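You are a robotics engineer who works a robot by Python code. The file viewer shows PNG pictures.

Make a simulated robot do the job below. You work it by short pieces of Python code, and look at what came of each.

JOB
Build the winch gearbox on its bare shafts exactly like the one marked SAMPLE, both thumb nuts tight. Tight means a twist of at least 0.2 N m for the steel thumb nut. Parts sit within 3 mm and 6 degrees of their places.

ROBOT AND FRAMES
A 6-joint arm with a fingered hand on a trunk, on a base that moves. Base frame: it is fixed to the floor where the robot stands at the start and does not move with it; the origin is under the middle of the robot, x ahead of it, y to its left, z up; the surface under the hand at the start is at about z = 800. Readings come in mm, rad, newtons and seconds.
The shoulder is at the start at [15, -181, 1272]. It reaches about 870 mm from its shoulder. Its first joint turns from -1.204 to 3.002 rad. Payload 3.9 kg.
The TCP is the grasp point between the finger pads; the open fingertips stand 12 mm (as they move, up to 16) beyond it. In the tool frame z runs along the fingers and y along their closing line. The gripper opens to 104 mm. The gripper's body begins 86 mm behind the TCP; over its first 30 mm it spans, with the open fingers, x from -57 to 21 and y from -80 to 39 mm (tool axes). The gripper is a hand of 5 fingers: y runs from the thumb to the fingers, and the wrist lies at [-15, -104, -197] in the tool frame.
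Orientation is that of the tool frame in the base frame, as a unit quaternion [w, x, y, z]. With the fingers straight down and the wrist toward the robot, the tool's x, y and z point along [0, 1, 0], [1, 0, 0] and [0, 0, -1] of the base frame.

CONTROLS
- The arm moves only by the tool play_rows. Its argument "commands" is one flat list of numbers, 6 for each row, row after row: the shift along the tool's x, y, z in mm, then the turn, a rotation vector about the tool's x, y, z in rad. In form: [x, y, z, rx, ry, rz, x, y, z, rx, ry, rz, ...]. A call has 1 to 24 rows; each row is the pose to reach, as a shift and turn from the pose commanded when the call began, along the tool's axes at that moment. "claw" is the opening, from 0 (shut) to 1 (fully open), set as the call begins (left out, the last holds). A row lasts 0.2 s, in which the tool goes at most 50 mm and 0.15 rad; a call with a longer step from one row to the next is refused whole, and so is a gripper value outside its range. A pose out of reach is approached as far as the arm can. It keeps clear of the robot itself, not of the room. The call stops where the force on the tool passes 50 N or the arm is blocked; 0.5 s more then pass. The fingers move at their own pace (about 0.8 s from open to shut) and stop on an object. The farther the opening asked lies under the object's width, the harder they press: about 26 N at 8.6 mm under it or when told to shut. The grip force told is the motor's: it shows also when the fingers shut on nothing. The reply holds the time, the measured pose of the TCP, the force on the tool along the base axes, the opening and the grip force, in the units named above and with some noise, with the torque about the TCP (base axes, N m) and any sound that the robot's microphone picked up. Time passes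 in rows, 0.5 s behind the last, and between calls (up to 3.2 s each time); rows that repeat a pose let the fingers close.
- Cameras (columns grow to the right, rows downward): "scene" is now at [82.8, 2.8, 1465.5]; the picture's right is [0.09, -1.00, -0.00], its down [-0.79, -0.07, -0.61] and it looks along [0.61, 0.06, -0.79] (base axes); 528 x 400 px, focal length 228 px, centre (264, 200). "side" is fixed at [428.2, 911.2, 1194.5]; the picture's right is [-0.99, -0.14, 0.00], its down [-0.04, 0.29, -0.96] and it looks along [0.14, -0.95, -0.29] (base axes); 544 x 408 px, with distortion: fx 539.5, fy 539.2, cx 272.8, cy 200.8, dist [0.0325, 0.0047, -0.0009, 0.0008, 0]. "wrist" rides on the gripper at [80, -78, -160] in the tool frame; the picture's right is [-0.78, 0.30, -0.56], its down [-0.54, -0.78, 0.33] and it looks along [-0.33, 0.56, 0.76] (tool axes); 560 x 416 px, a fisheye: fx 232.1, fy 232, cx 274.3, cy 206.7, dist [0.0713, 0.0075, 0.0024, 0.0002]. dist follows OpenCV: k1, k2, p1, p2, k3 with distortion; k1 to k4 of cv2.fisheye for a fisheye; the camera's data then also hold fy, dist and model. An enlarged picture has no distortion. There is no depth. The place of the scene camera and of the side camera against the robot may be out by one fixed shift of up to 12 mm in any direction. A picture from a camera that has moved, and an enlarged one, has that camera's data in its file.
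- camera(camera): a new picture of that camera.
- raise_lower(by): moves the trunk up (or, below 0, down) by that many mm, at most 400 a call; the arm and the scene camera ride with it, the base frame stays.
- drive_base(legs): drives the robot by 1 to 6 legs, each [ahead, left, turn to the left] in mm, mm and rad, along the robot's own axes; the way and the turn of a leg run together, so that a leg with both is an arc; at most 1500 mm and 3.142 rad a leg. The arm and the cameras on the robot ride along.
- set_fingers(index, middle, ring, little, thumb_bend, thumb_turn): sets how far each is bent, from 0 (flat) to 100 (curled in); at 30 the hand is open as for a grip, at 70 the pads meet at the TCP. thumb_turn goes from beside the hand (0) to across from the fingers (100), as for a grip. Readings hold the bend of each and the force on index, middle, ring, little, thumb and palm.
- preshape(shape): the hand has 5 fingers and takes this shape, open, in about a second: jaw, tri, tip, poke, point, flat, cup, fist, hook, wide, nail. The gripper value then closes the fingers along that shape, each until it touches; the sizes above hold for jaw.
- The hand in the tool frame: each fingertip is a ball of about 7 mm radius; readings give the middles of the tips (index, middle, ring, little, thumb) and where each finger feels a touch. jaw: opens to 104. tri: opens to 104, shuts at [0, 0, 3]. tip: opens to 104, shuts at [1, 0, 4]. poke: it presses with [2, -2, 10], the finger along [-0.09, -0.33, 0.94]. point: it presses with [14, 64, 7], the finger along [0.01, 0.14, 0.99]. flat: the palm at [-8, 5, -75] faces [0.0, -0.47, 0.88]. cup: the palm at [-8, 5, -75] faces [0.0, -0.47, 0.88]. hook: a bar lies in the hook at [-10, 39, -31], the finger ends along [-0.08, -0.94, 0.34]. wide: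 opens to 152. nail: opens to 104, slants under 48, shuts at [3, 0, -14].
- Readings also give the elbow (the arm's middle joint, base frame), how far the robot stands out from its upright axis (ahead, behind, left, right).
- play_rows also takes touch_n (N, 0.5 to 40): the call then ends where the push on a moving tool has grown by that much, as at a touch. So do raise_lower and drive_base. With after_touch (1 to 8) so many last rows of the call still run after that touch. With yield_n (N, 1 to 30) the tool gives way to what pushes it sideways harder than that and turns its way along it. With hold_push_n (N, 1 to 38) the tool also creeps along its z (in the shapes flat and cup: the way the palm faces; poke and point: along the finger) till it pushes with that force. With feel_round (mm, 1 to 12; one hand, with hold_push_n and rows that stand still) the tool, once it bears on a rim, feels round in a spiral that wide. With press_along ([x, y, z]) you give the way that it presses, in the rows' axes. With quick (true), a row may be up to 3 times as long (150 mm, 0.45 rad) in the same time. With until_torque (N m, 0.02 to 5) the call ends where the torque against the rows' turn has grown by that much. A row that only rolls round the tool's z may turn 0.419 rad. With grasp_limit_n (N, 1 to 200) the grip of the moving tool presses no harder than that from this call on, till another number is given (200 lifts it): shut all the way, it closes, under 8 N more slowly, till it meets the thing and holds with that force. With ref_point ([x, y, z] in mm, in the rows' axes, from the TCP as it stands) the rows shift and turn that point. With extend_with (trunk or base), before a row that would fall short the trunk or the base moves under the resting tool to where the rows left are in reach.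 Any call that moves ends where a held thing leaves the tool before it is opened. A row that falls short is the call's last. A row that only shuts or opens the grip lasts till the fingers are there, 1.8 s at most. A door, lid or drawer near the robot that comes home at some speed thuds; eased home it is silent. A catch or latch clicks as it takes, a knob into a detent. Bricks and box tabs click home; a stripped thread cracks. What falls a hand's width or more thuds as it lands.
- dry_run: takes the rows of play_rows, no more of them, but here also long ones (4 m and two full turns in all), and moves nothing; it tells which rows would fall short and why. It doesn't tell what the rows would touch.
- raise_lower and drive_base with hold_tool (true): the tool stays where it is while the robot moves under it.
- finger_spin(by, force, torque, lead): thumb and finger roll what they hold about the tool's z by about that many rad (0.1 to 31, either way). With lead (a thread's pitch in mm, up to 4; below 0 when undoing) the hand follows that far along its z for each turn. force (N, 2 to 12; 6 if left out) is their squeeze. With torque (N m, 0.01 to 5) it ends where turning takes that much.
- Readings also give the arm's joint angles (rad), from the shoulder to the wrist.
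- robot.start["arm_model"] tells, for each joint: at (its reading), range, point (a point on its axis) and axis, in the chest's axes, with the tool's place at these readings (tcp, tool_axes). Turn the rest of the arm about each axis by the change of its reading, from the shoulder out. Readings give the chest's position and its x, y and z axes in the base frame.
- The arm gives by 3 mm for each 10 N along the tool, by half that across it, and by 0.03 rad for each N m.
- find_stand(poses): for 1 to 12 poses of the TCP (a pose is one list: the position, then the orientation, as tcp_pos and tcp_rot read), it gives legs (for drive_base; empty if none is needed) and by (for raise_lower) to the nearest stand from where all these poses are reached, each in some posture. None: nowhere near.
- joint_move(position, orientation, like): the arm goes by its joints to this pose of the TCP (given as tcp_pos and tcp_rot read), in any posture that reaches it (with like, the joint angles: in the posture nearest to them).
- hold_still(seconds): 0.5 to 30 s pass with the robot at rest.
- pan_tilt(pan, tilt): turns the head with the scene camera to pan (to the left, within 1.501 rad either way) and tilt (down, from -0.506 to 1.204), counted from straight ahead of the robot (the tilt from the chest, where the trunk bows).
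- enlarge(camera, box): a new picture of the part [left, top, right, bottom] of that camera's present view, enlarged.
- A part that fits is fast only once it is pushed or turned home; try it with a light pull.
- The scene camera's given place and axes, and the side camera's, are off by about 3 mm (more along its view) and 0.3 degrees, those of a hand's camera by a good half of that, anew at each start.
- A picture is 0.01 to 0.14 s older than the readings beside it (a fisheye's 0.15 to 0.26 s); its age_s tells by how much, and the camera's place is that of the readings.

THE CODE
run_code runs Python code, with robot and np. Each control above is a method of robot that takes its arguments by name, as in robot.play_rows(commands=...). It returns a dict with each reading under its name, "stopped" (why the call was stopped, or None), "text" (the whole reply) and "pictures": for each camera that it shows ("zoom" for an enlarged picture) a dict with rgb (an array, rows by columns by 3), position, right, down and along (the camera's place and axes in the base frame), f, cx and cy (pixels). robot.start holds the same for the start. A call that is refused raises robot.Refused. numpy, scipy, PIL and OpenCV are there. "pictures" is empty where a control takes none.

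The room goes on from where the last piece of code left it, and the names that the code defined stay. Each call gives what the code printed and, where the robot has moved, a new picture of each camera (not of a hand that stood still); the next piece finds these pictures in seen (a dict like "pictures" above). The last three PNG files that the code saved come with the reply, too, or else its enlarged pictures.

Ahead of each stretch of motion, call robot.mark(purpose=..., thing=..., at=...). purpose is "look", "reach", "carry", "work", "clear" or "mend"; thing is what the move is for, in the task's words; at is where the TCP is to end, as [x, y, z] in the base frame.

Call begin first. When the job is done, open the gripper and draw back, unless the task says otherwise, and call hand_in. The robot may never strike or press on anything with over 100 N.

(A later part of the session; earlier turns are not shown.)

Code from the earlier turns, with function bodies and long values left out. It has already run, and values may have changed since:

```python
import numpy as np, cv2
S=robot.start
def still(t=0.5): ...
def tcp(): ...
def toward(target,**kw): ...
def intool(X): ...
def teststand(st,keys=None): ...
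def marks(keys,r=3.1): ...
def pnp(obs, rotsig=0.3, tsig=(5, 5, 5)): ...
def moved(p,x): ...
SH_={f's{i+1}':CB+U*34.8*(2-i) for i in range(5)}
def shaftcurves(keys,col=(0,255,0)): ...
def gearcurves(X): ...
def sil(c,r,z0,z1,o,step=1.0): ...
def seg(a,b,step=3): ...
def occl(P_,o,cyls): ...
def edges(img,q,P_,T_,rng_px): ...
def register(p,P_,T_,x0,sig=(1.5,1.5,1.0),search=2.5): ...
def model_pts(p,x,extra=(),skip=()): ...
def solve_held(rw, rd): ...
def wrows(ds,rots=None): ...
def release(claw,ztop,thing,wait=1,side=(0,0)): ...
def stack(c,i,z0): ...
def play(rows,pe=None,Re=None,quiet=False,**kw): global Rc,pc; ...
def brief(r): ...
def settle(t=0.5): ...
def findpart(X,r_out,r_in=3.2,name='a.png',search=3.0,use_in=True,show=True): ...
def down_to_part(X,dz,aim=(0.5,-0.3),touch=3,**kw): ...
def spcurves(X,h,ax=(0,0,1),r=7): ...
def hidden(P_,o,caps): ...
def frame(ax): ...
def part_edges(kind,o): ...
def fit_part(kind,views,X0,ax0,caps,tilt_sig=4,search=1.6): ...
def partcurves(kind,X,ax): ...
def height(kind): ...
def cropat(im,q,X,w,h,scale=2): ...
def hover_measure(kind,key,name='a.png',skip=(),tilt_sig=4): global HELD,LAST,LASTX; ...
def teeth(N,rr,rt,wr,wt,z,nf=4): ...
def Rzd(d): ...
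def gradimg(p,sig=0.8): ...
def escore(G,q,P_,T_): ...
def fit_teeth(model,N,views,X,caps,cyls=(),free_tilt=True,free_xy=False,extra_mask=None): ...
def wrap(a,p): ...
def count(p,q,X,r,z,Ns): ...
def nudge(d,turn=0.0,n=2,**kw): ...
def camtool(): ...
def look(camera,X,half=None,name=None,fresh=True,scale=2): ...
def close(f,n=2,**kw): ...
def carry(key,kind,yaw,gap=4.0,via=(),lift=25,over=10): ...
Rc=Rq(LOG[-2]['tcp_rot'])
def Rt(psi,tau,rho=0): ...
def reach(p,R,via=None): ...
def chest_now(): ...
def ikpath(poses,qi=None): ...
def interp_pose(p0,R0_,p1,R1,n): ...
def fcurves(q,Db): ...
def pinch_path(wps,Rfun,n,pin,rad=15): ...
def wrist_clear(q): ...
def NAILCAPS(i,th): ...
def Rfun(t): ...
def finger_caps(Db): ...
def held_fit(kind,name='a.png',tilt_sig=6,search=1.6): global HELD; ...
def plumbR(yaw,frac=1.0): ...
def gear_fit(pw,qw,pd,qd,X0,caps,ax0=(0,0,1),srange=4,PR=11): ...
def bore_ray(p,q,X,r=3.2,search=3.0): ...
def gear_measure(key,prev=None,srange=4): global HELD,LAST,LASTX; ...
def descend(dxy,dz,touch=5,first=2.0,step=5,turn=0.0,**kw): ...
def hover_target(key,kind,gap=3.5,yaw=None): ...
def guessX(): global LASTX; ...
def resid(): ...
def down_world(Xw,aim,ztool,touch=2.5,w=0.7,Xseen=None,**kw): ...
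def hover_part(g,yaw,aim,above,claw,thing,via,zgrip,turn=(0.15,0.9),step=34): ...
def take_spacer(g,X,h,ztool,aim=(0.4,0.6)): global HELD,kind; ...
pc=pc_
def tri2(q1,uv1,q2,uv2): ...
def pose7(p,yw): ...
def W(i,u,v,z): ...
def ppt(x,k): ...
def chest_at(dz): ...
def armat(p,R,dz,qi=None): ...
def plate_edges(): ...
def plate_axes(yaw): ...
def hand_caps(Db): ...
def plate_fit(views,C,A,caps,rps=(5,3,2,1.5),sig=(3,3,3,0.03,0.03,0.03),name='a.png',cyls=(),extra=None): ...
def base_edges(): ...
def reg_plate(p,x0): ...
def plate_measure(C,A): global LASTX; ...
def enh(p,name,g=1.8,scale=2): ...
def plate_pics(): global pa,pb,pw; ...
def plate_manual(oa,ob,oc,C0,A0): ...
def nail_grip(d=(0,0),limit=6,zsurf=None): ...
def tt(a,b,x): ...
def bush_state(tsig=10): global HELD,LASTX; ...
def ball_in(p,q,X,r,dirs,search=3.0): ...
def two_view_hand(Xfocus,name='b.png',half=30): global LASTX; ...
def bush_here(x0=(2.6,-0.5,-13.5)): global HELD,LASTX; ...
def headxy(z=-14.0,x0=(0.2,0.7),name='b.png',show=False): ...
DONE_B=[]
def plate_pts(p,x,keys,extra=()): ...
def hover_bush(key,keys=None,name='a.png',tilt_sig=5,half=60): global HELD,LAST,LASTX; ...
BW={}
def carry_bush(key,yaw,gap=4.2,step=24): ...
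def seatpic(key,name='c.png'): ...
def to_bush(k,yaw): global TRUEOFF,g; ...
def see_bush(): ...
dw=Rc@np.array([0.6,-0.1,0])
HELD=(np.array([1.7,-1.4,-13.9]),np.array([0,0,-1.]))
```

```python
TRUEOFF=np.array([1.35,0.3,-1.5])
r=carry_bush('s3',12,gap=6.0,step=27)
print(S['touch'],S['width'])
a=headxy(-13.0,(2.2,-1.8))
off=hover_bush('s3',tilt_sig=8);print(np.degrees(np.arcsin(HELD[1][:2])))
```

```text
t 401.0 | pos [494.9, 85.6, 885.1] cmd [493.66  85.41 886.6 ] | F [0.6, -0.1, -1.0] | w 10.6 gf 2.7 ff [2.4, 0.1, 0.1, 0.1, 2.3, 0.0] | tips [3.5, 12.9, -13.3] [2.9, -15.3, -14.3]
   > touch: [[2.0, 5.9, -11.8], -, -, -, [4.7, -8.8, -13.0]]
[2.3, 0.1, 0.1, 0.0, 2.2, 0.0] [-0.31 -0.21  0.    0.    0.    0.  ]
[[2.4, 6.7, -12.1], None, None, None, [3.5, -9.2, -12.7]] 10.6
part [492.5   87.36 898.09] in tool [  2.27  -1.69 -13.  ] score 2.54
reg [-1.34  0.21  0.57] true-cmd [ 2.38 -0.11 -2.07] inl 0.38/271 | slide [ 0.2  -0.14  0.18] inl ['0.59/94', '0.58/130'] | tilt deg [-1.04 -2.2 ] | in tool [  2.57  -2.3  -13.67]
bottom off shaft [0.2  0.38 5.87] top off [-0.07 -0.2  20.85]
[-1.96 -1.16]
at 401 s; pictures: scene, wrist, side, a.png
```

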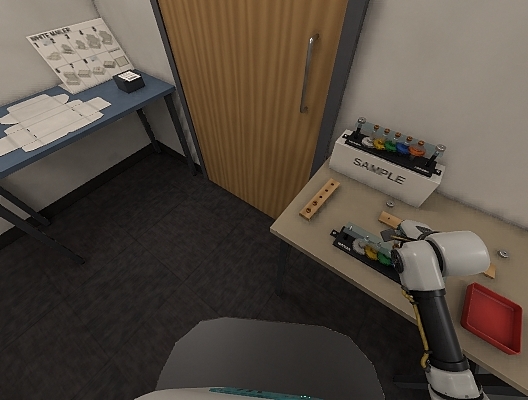

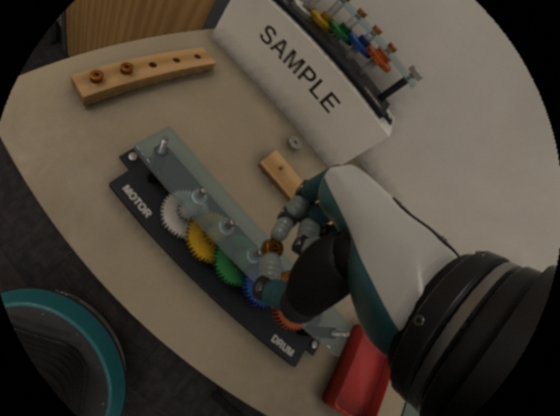

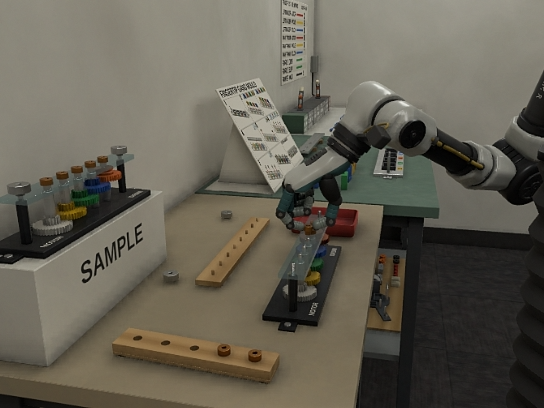

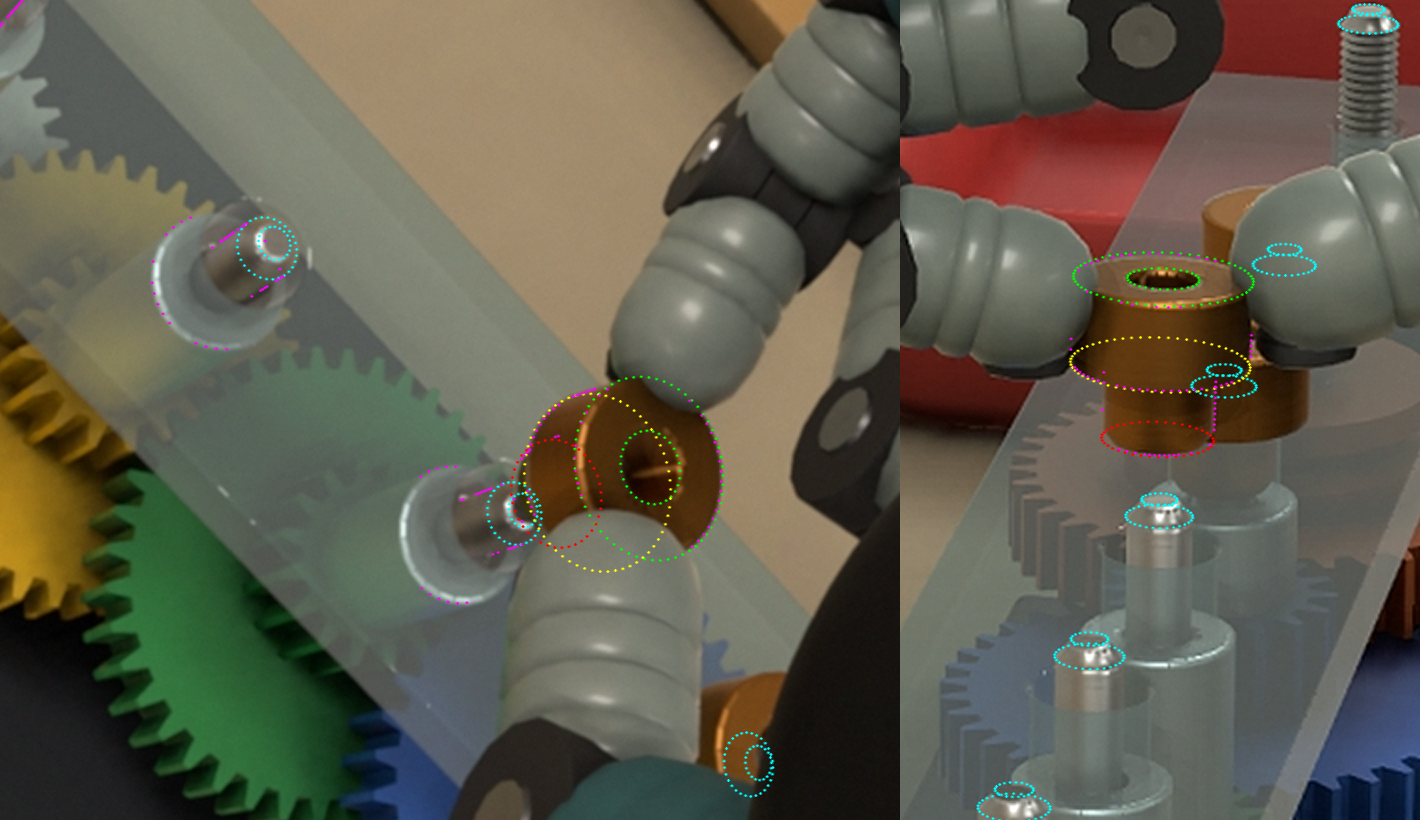

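```python
r=descend((0.45,-0.4),15.8,touch=3.5,first=1.5,step=3);settle();print(S['finger forces'],S['mean force'],S['touch'])
seatpic('s3')
```

```text
t 403.2 | pos [495.1, 84.5, 869.2] cmd [494.11  85.01 870.8 ] | F [-0.2, -0.3, -0.2] | w 10.8 gf 2.5 ff [2.1, 0.0, 0.1, 0.1, 2.6, 0.0] | tips [3.5, 12.9, -13.3] [2.9, -15.3, -14.3]
   > touch: [[2.6, 6.1, -12.6], -, -, -, [3.6, -8.5, -13.8]]
[1.9, 0.0, 0.0, 0.1, 2.6, 0.1] [-0.67, 0.13, -0.4] [[2.0, 6.4, -13.8], None, None, None, [3.9, -10.0, -12.7]]
at 404 s; pictures: scene, wrist, side, c.png
```

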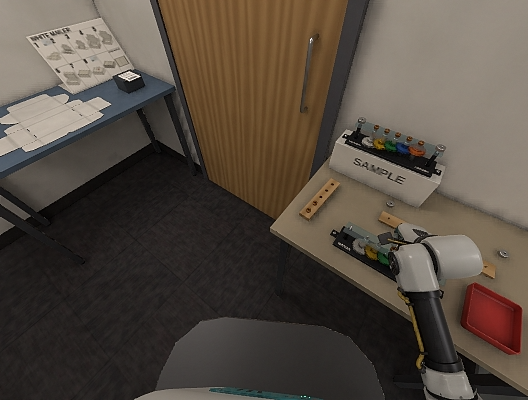

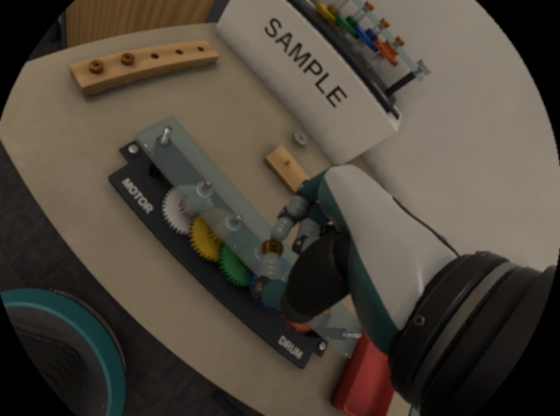

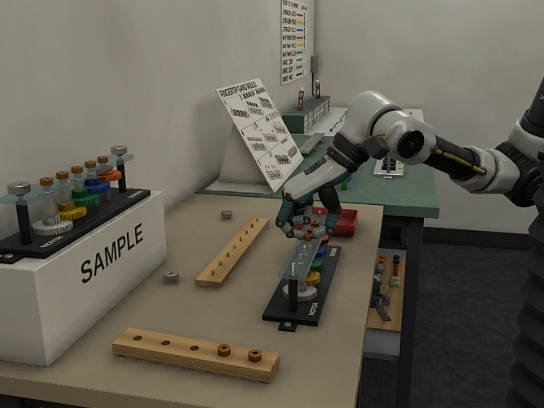

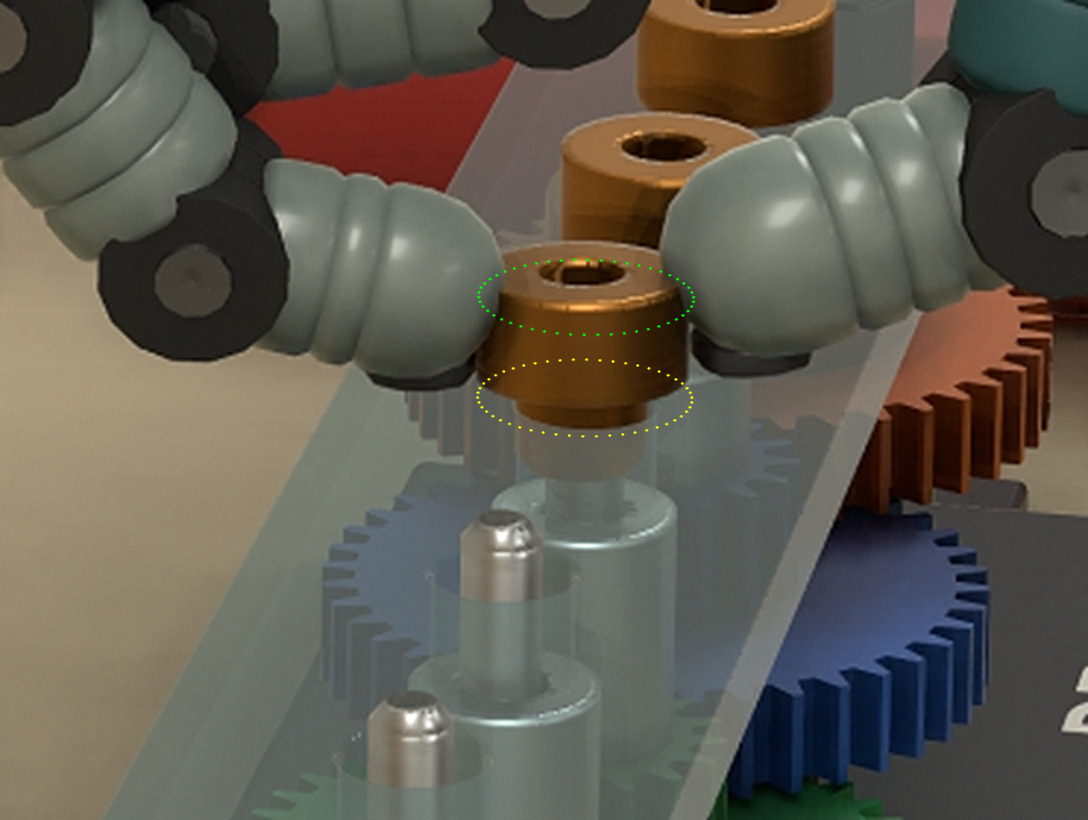

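```python
DONE_B.append('s3')
r=release(0.21,893,'bronze bushing',wait=2,side=(2,3))
seatpic('s3')
X=to_bush('b3',50)
```

```text
t 405.5 | pos [496.4, 86.1, 891.8] cmd [496.11  88.01 893.  ] | F [-1.6, 0.1, -0.2] | w 21.4 gf 0.2 ff [0.1, 0.0, 0.0, 0.0, 0.0, 0.1] | tips [1.3, 19.1, -13.7] [2.6, -18.6, -14.8]
t 408.9 | pos [575.8, 341.8, 826.1] cmd [576.18 342.43 826.4 ] | F [0.6, -0.9, 0.3] | w 21.4 gf 0.0 ff [0.1, 0.0, 0.1, 0.0, 0.0, 0.0] | tips [1.3, 19.1, -13.7] [2.6, -18.6, -14.8]
balls in tool [array([  2.57,  17.54, -13.01]), array([  2.79, -19.86, -14.44])] true-cmd [ 0.71 -0.21 -0.45] res 0.08
part [573.33 342.49 826.75] in tool [ 2.2  -1.22 -0.66] score 2.94
world by sight [574.42 342.71 826.6 ] map [574.89 344.15 826.6 ]
at 409 s; pictures: scene, wrist, side, c.png, a.png, b.png
```

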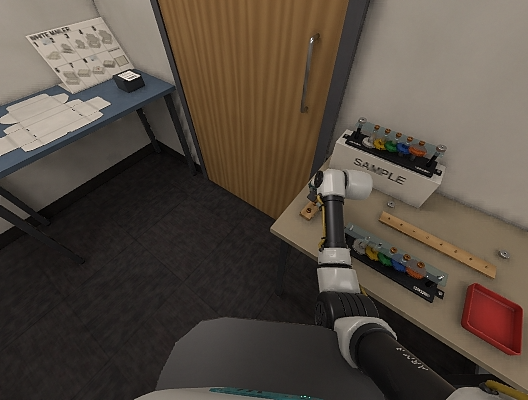

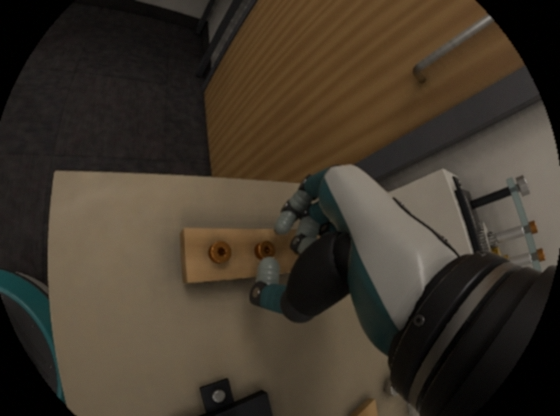

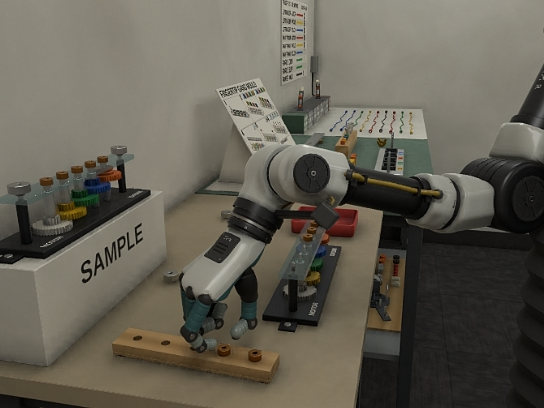

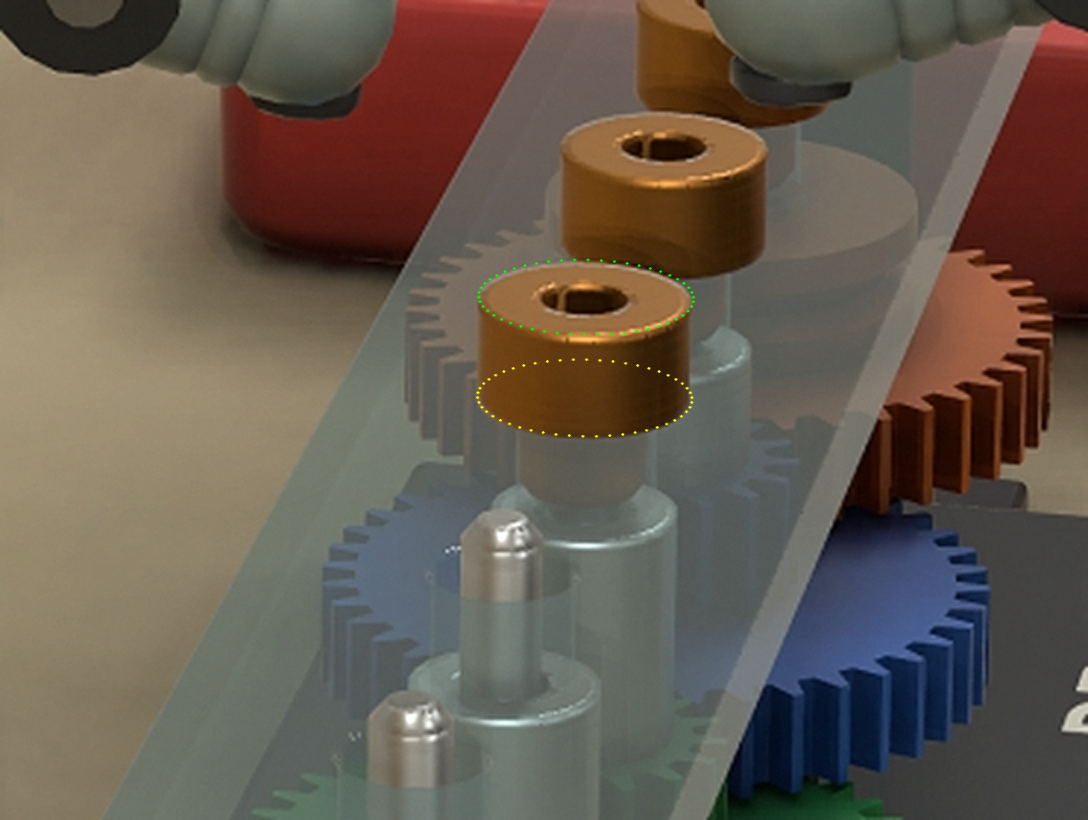

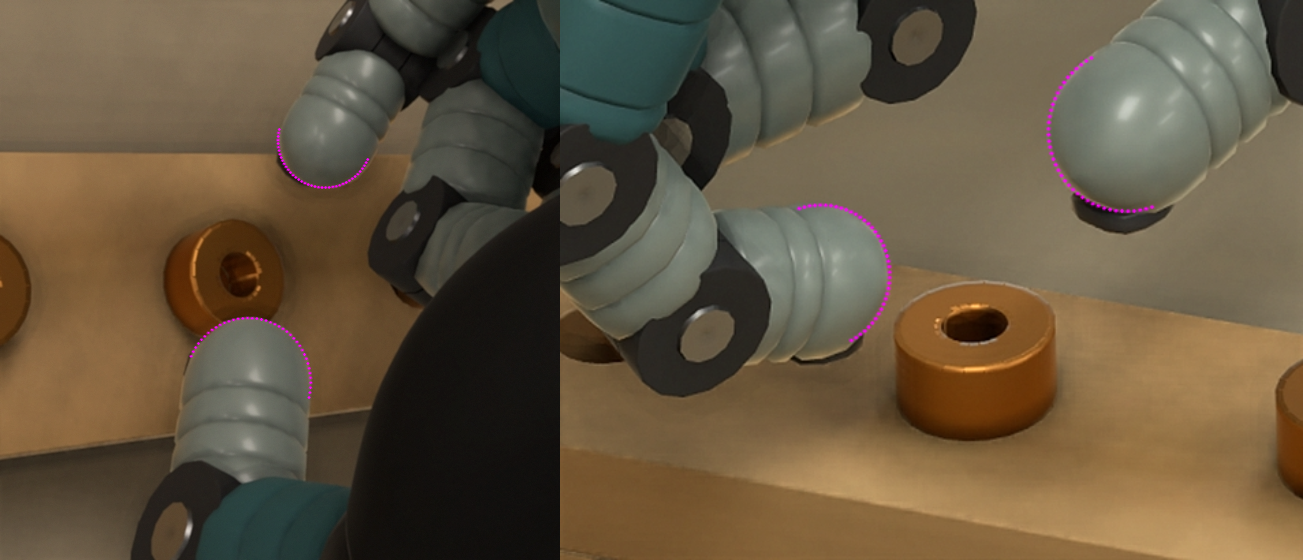

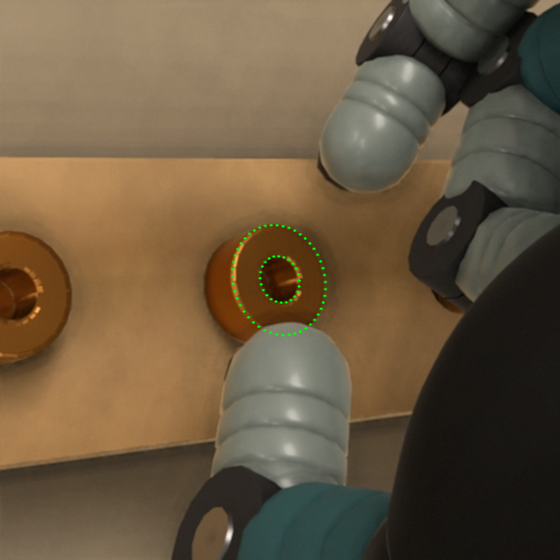

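```python
dw=Rc@np.array([-0.65,-0.8,0])
r=descend(dw[:2],pc[2]-813.2,touch=2.5,first=1.5,step=3.5);settle();print(S['finger forces'],S['mean force'],S['touch'])
X=see_bush()
```

```text
t 411.0 | pos [577.7, 340.1, 811.8] cmd [576.16 341.4  813.2 ] | F [-0.2, -0.6, 0.0] | w 22.1 gf 0.2 ff [0.0, 0.0, 0.0, 0.0, 0.0, 0.0] | tips [1.3, 19.1, -13.7] [2.6, -18.6, -14.8]
Traceback (most recent call last):
  File "code226", line 2, in <module>
    r=descend(dw[:2],pc[2]-813.2,touch=2.5,first=1.5,step=3.5);settle();print(S['finger forces'],S['mean force'],S['touch'])
                                                                                                                 ~^^^^^^^^^
KeyError: 'touch'
at 412 s; pictures: scene, wrist, side
```

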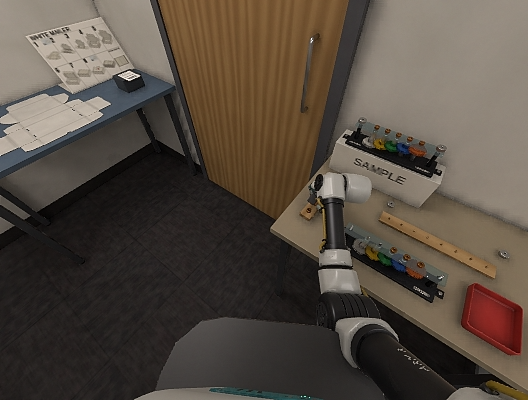

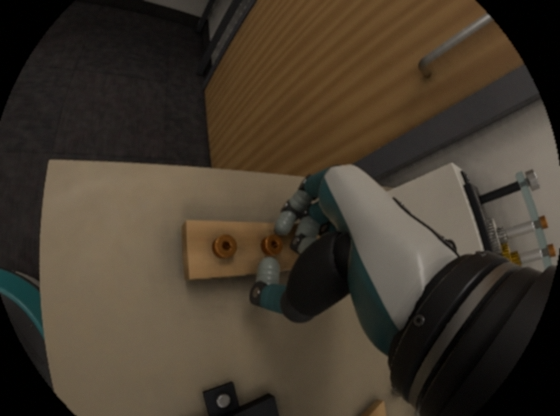

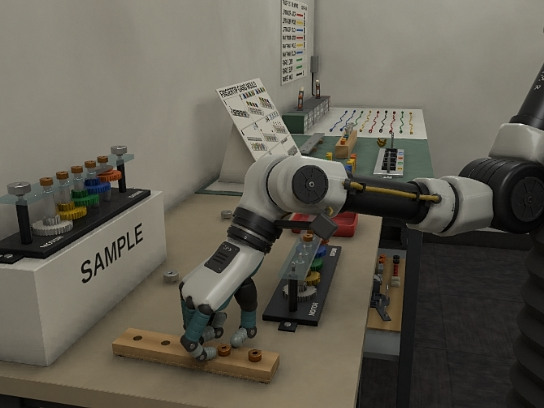

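```python
print(S['finger forces'],S['mean force']);X=see_bush()
```

```text
[0.0, 0.0, 0.0, 0.0, 0.0, 0.0] [-0.43, -0.38, -0.09]
balls in tool [array([  2.23,  17.47, -12.93]), array([  2.83, -19.89, -14.49])] true-cmd [ 1.56 -0.12 -0.15] res 0.06
part [574.38 342.83 825.45] in tool [  4.18  -0.12 -13.56] score 3.02
world by sight [574.41 343.91 826.6 ] map [574.89 344.15 826.6 ]
at 412 s; pictures: a.png, b.png
```

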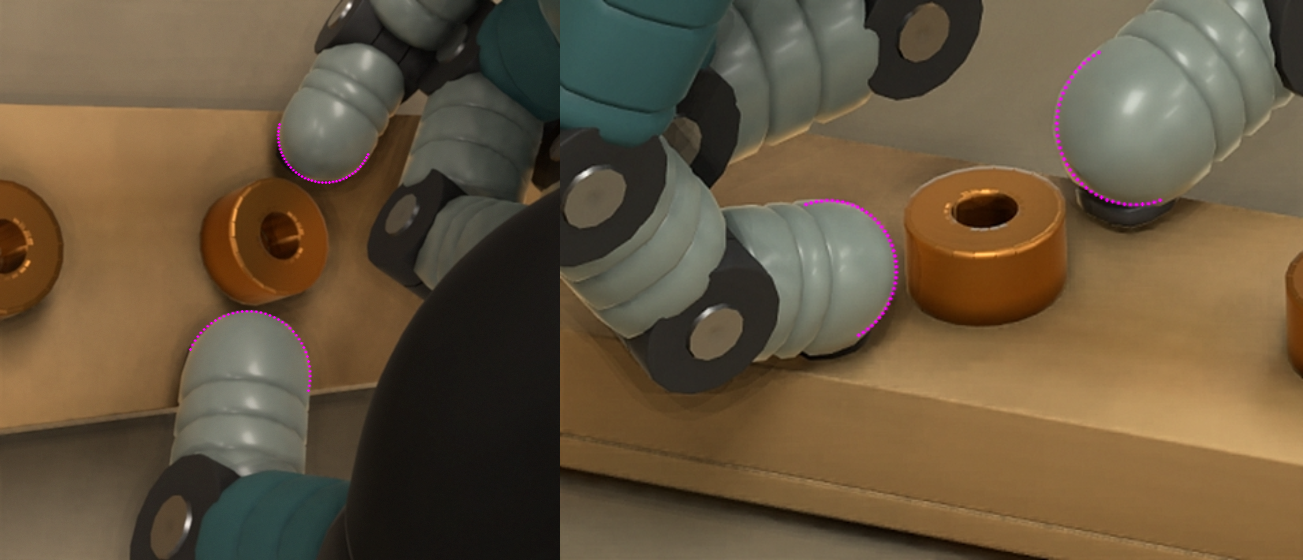

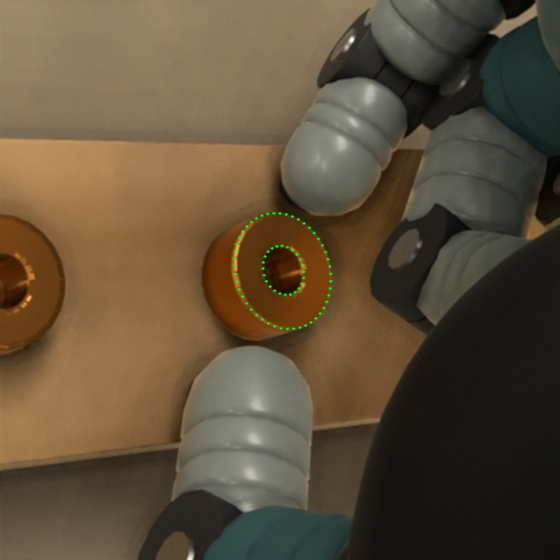

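```python
r=play([[1.3,0.3,0,0,0,0],[1.3,0.3,0.7,0,0,0]]);settle();print(S['finger forces'],S['mean force']);X=see_bush()
```

```text
t 412.0 | pos [576.8, 341.3, 812.5] cmd [575.36 342.47 812.5 ] | F [-0.4, -0.2, 0.2] | w 22.1 gf 0.0 ff [0.4, 0.1, 0.1, 0.1, 0.0, 0.0] | tips [1.3, 19.1, -13.7] [2.6, -18.6, -14.8]
   > touch: [[6.2, 14.4, -5.8], -, -, -, -]
[0.1, 0.1, 0.1, 0.0, 0.0, 0.1] [0.12, 0.23, 0.63]
balls in tool [array([  2.36,  17.43, -13.09]), array([  2.72, -19.81, -14.37])] true-cmd [ 1.52 -0.36  0.  ] res 0.13
part [574.01 342.98 826.3 ] in tool [  3.05  -0.36 -14.1 ] score 3.08
world by sight [574.29 343.79 826.6 ] map [574.89 344.15 826.6 ]
at 413 s; pictures: scene, wrist, side, a.png, b.png
```

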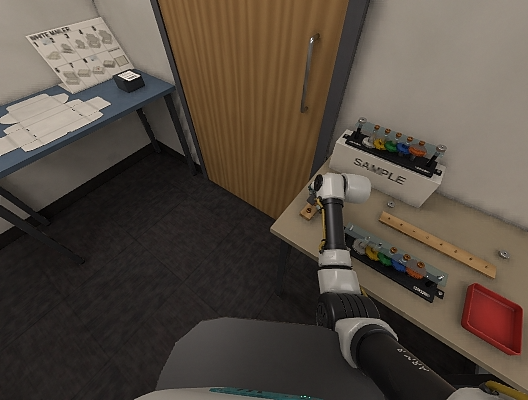

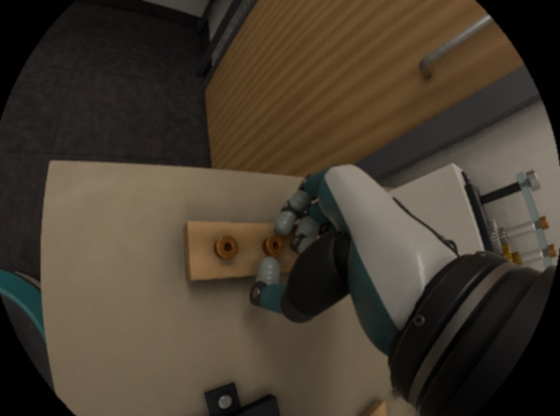

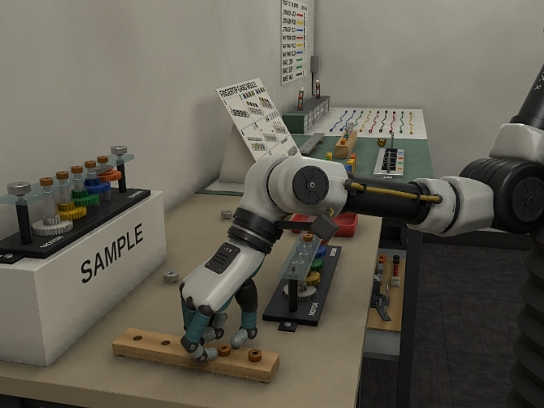

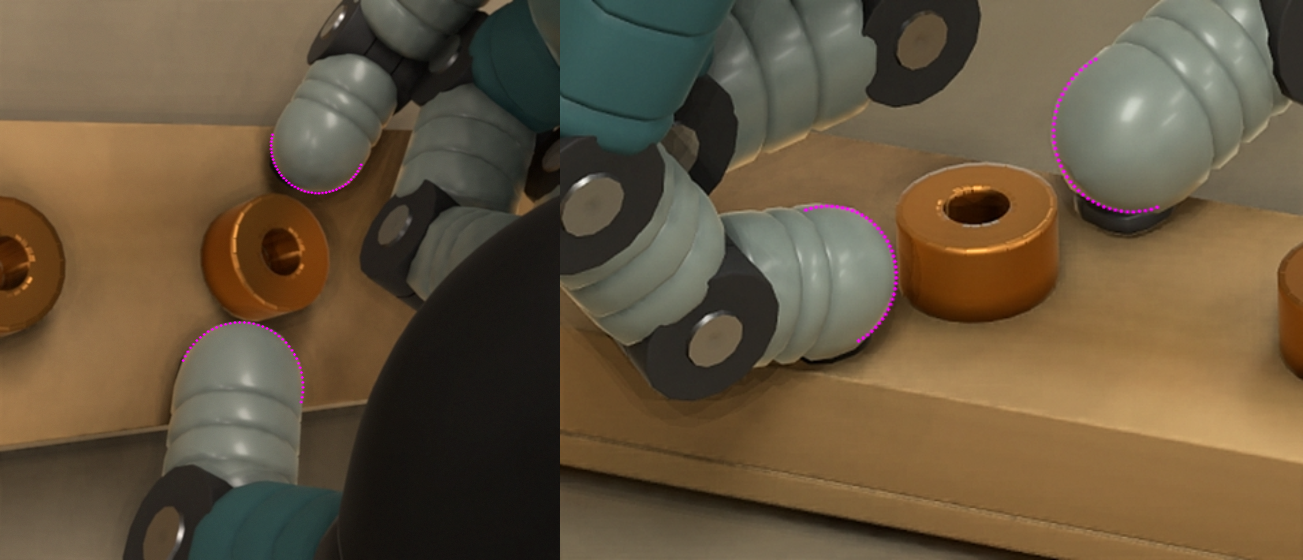

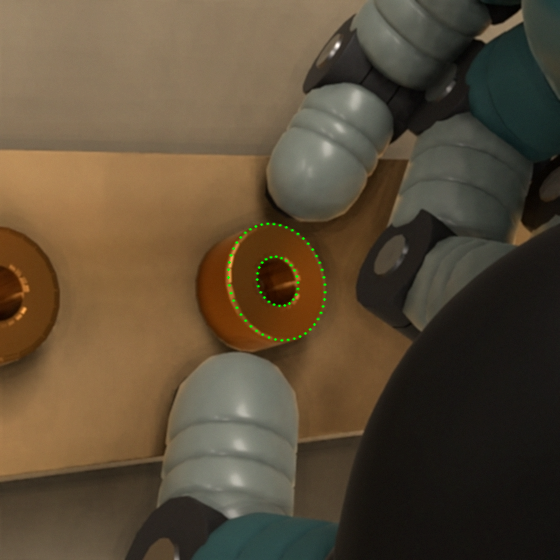

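```python
def grab_bush(key,dx=0.0,dz=0.3):
    global HELD
    r=play([[dx,0,dz,0,0,0]]*3,claw=0,grasp_limit_n=2.6)
    if min(S['finger forces'][0],S['finger forces'][4])<1.0: print('weak');return False
    a=headxy(-13.9,(2.6,-0.8))
    robot.mark(purpose='carry',thing='bronze bushing',at=[float(SH_[key][0]),float(SH_[key][1]),868.0])
    r=play(wrows([[0,0,z] for z in (1.5,4,9,15,20)]))
    settle();print(S['finger forces'],S.get('touch'),S['width'],S['gripper_force'])
    guessX();two_view_hand(tcp()+[0,0,12],name='b.png')
    HELD=(a,np.array([0,0,-1.]));bush_state();return True
grab_bush('s2',0.1,0.4)
```

```text
t 413.8 | pos [576.0, 341.1, 811.5] cmd [575.28 342.53 812.1 ] | F [0.4, 1.3, 1.9] | w 11.4 gf 2.9 ff [4.4, 0.0, 0.0, 0.0, 2.1, 0.0] | tips [2.4, 12.8, -13.5] [2.9, -15.3, -14.6]
   > mean force: [0.26, 0.71, 1.56]
   > touch: [[3.8, 9.1, -9.9], -, -, -, [2.4, -7.2, -15.2]]
part [573.41 341.88 825.39] in tool [  2.44  -1.03 -13.9 ] score 2.84
t 415.2 | pos [575.6, 341.2, 831.4] cmd [575.28 342.53 832.1 ] | F [0.2, -0.8, -0.5] | w 10.2 gf 2.3 ff [2.4, 0.0, 0.0, 0.0, 2.4, 0.0] | tips [2.4, 12.8, -13.5] [2.9, -15.3, -14.6]
   > touch: [[4.1, 7.2, -12.4], -, -, -, [3.0, -8.3, -12.7]]
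[2.4, 0.0, 0.0, 0.0, 2.4, 0.0] [[2.5, 7.1, -12.8], None, None, None, [2.5, -7.9, -13.9]] 10.2 2.2
balls in tool [array([  1.86,  11.77, -13.24]), array([  1.99, -15.08, -14.28])] true-cmd [ 0.35 -0.57 -0.37] res 0.38
slide 0.89 inl ['0.60/94', '0.51/119'] | tilt deg [-2.21  1.08] | in tool [  2.78  -1.59 -13.66] [ 2.17 -0.52]
head centre in tool [ 2.63 -1.56 -9.67] bottom [ 2.21 -1.46  1.32] tilt 2.2312163540917758
at 416 s; pictures: scene, wrist, side, b.png, a.png
```

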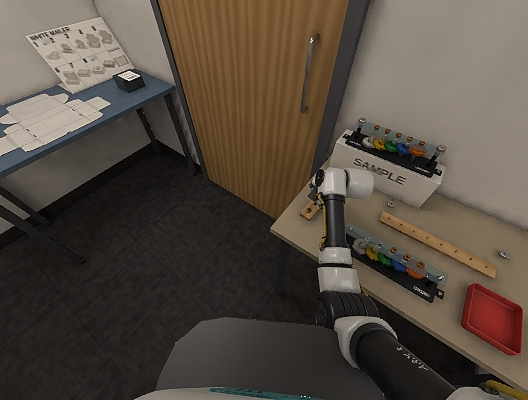

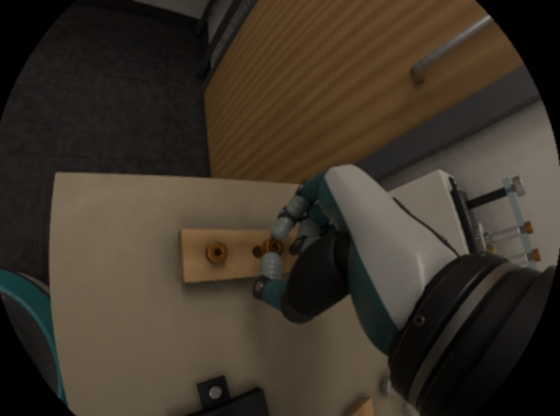

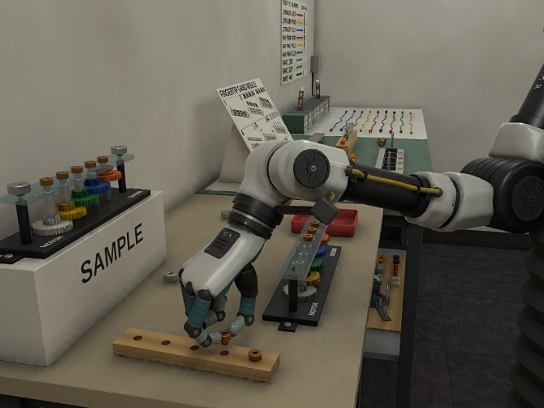

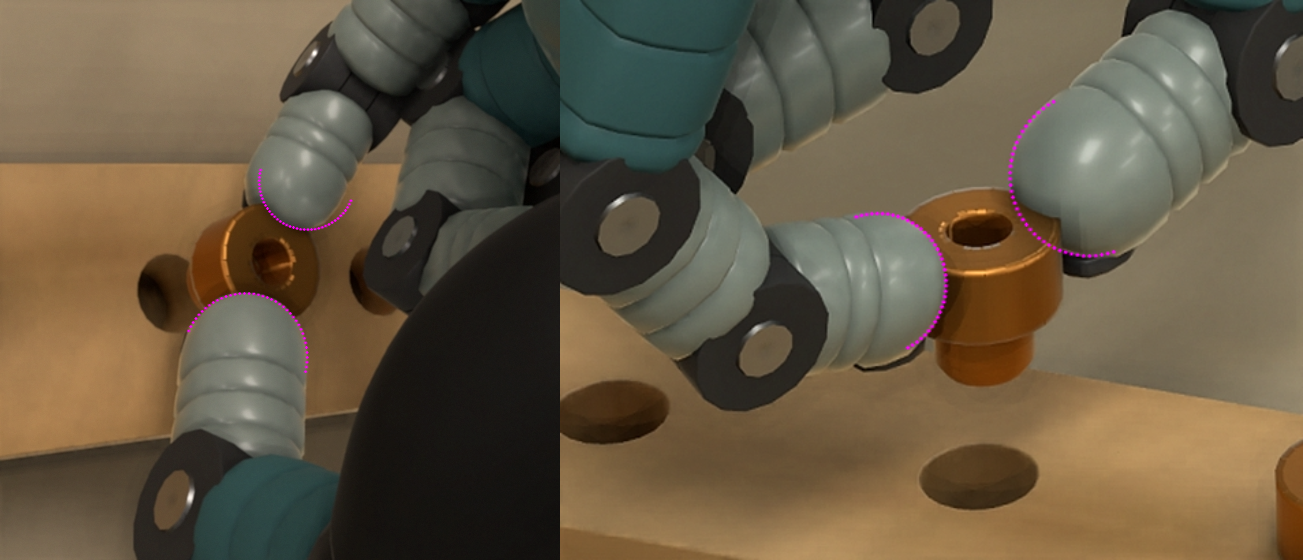

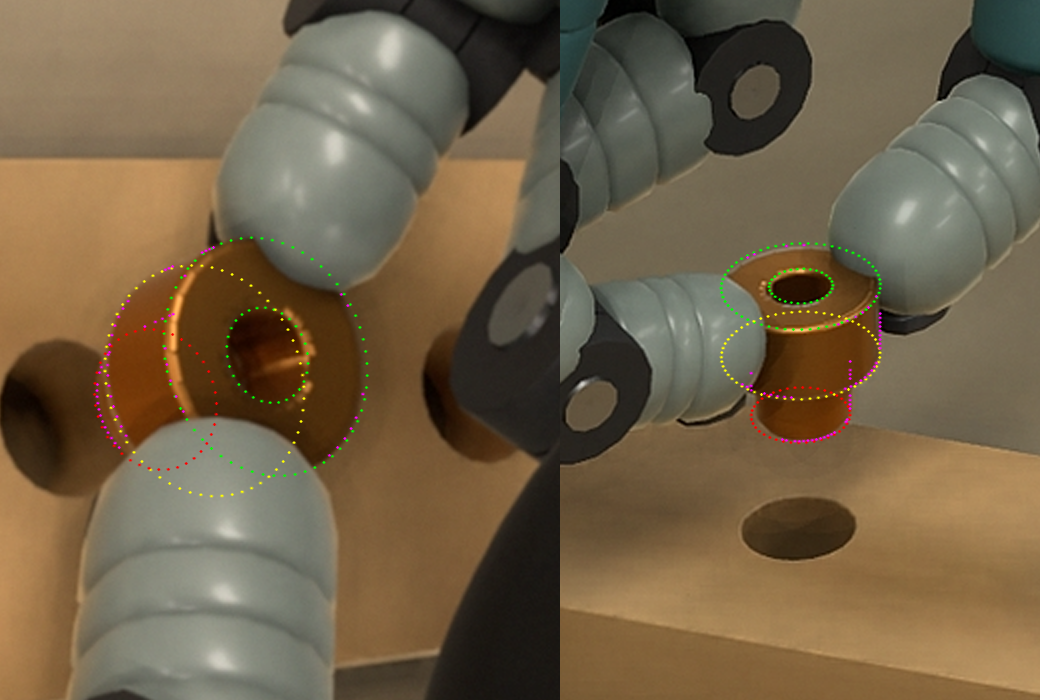

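```python
TRUEOFF=np.array([1.6,0.1,-1.3])
r=carry_bush('s2',18,gap=5.5,step=27)
print(S.get('touch'),S['width'])
a=headxy(-13.5,(2.6,-1.5))
off=hover_bush('s2',tilt_sig=8);print(np.degrees(np.arcsin(HELD[1][:2])))
```

```text
t 419.4 | pos [497.9, 120.6, 884.3] cmd [496.75 120.55 885.27] | F [-0.1, 0.5, 0.4] | w 10.9 gf 2.7 ff [2.9, 0.0, 0.0, 0.0, 3.0, 0.1] | tips [3.4, 11.5, -13.9] [2.9, -15.3, -14.6]
   > touch: [[3.1, 6.7, -13.0], -, -, -, [3.3, -8.5, -14.2]]
[2.9, 0.0, 0.1, 0.0, 3.0, 0.0] [-0.45 -0.05  0.43  0.    0.    0.  ]
[[2.7, 6.6, -13.4], None, None, None, [3.1, -9.3, -14.5]] 10.9
part [495.72 122.49 897.89] in tool [  2.44  -1.49 -13.5 ] score 2.75
reg [-1.38  0.21  0.72] true-cmd [ 2.53 -0.16 -1.59] inl 0.48/164 | slide [-0.06  0.03 -0.05] inl ['0.44/90', '0.54/120'] | tilt deg [0.29 0.85] | in tool [  3.66  -2.35 -15.48]
bottom off shaft [-0.39  0.63  7.05] top off [-0.32  0.85 22.05]
[0.56 0.51]
at 420 s; pictures: scene, wrist, side, a.png
```

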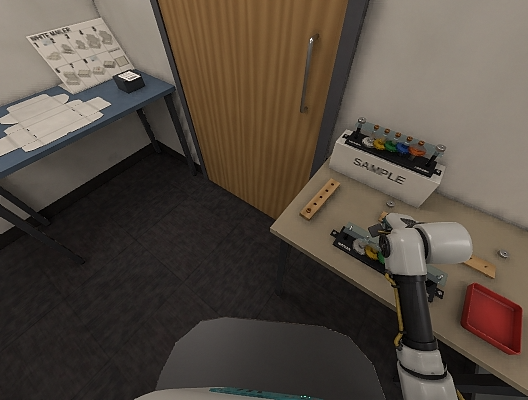

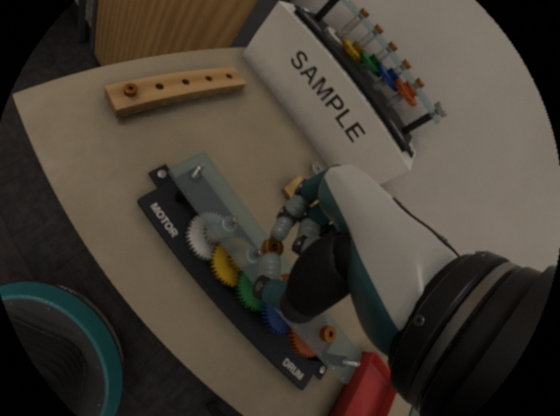

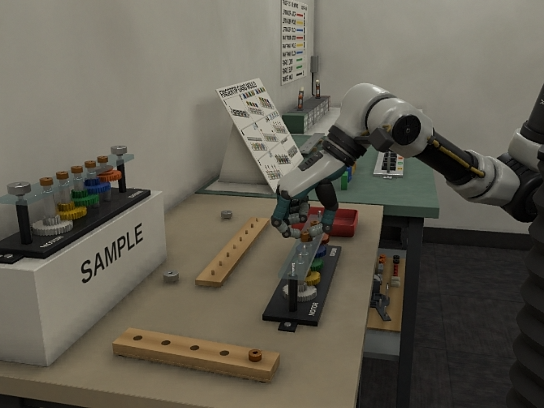

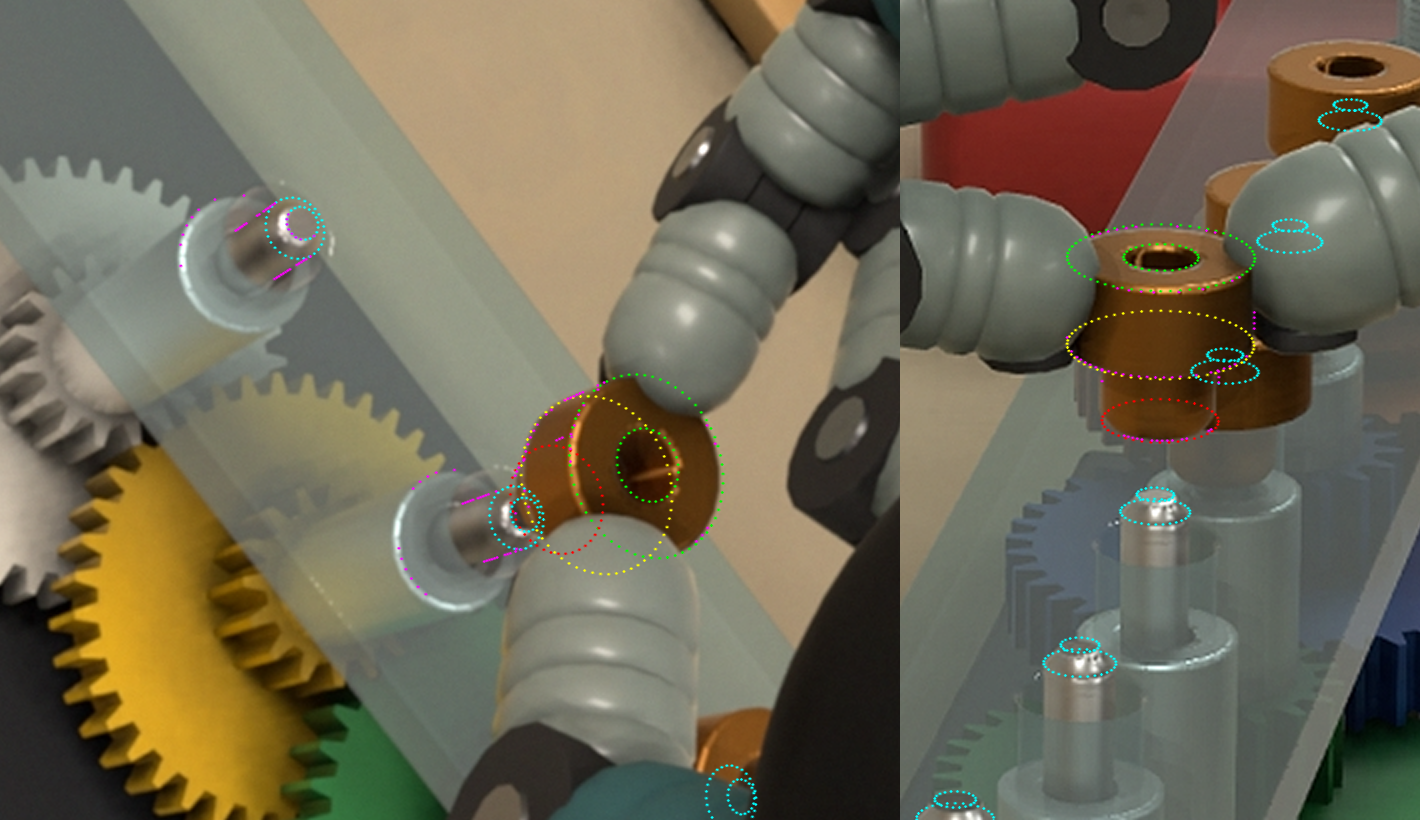

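```python
r=descend((0.4,-0.5),16.8,touch=3.5,first=1.5,step=3);settle();print(S['finger forces'],S['mean force'],S.get('touch'))
seatpic('s2')
```

```text
t 421.9 | pos [498.1, 120.8, 868.2] cmd [497.15 120.05 868.47] | F [0.2, 0.0, 0.2] | w 10.9 gf 2.5 ff [3.0, 0.1, 0.0, 0.0, 3.2, 0.1] | tips [3.4, 11.5, -13.9] [2.9, -15.3, -14.6]
   > touch: [[2.8, 6.1, -13.4], -, -, -, [2.9, -9.2, -13.9]]
[3.0, 0.0, 0.1, 0.1, 3.1, 0.1] [-0.2, 0.14, -0.54] [[2.5, 6.0, -12.5], None, None, None, [3.7, -9.0, -13.9]]
at 422 s; pictures: scene, wrist, side, c.png
```

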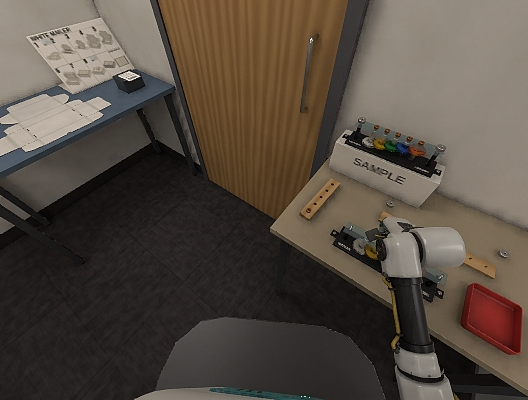

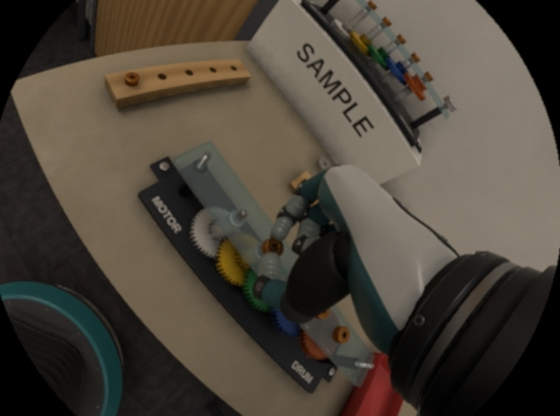

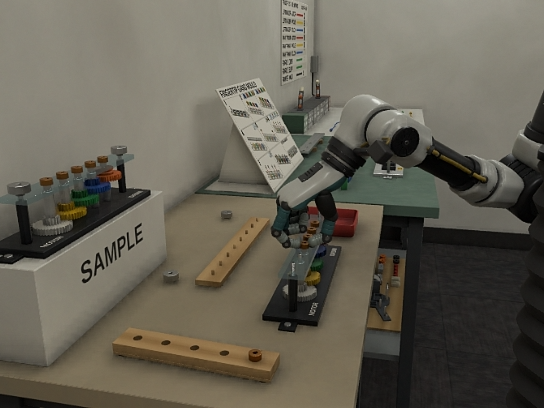

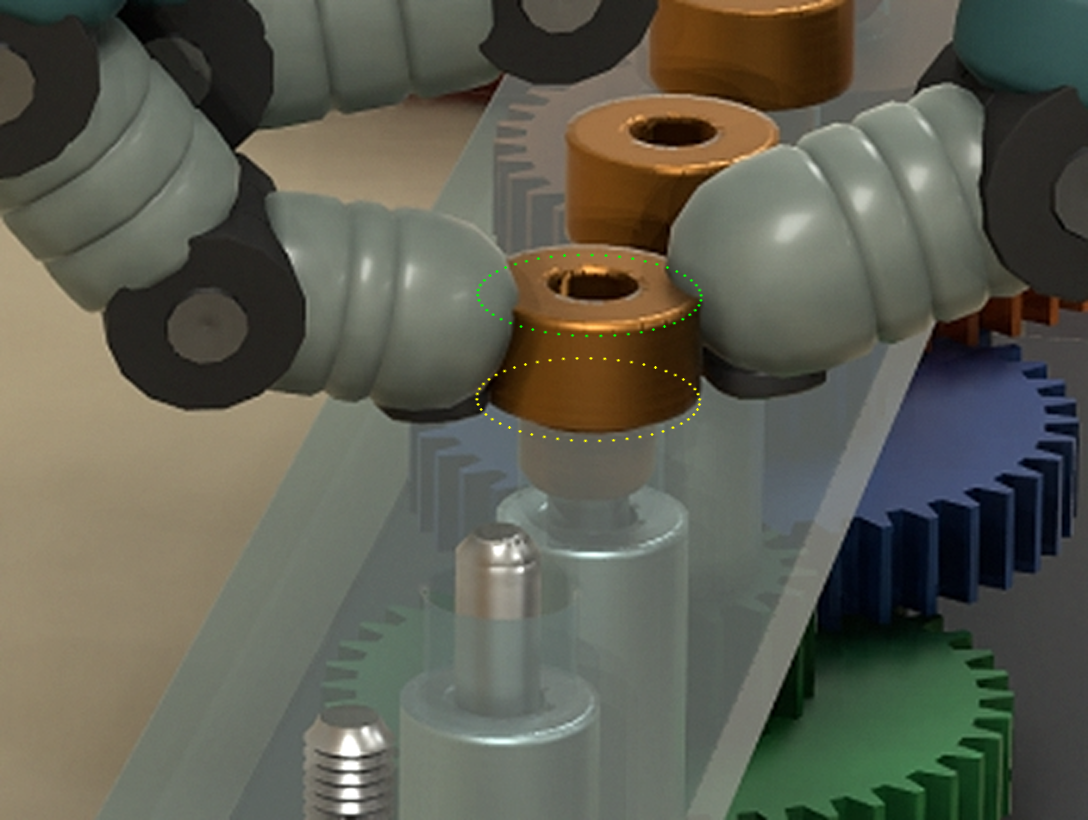

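```python
DONE_B.append('s2')
r=release(0.21,895,'bronze bushing',wait=2,side=(2,3))
seatpic('s2')
TRUEOFF=np.array([1.4,-0.2,-0.3]);g=BW['b4']+[-0.3,-0.3,0]
d=g[:2]-pc[:2];d/=np.linalg.norm(d)
r=hover_part(g,64,(2.8,-0.4),-1.0,0.21,'bronze bushing',[[pc[0]+d[0]*45+14,pc[1]+d[1]*45,908],[g[0]-d[0]*55+8,g[1]-d[1]*55,894]],-14,step=38,turn=(0.05,0.8))
if r is not None: X=see_bush()
```

```text
t 424.4 | pos [499.1, 122.1, 894.5] cmd [499.15 123.05 895.  ] | F [-0.9, -0.4, 0.2] | w 22.0 gf 0.1 ff [0.0, 0.0, 0.0, 0.1, 0.1, 0.2] | tips [3.2, 18.6, -14.4] [4.2, -18.7, -15.1]
t 427.7 | pos [536.4, 347.5, 823.8] cmd [536.5  349.78 825.9 ] | F [-0.1, -0.2, -0.7] | w 22.0 gf 0.1 ff [0.0, 0.0, 0.0, 0.0, 0.0, 0.0] | tips [3.2, 18.6, -14.4] [4.2, -18.7, -15.1]
balls in tool [array([  2.52,  17.26, -13.09]), array([  2.9 , -19.34, -14.34])] true-cmd [ 0.33 -0.16 -0.82] res 0.14
part [534.36 348.25 825.32] in tool [ 1.98 -0.36 -1.52] score 2.74
world by sight [534.88 350.16 826.6 ] map [535.2  350.44 826.6 ]
at 428 s; pictures: scene, wrist, side, c.png, a.png, b.png
```

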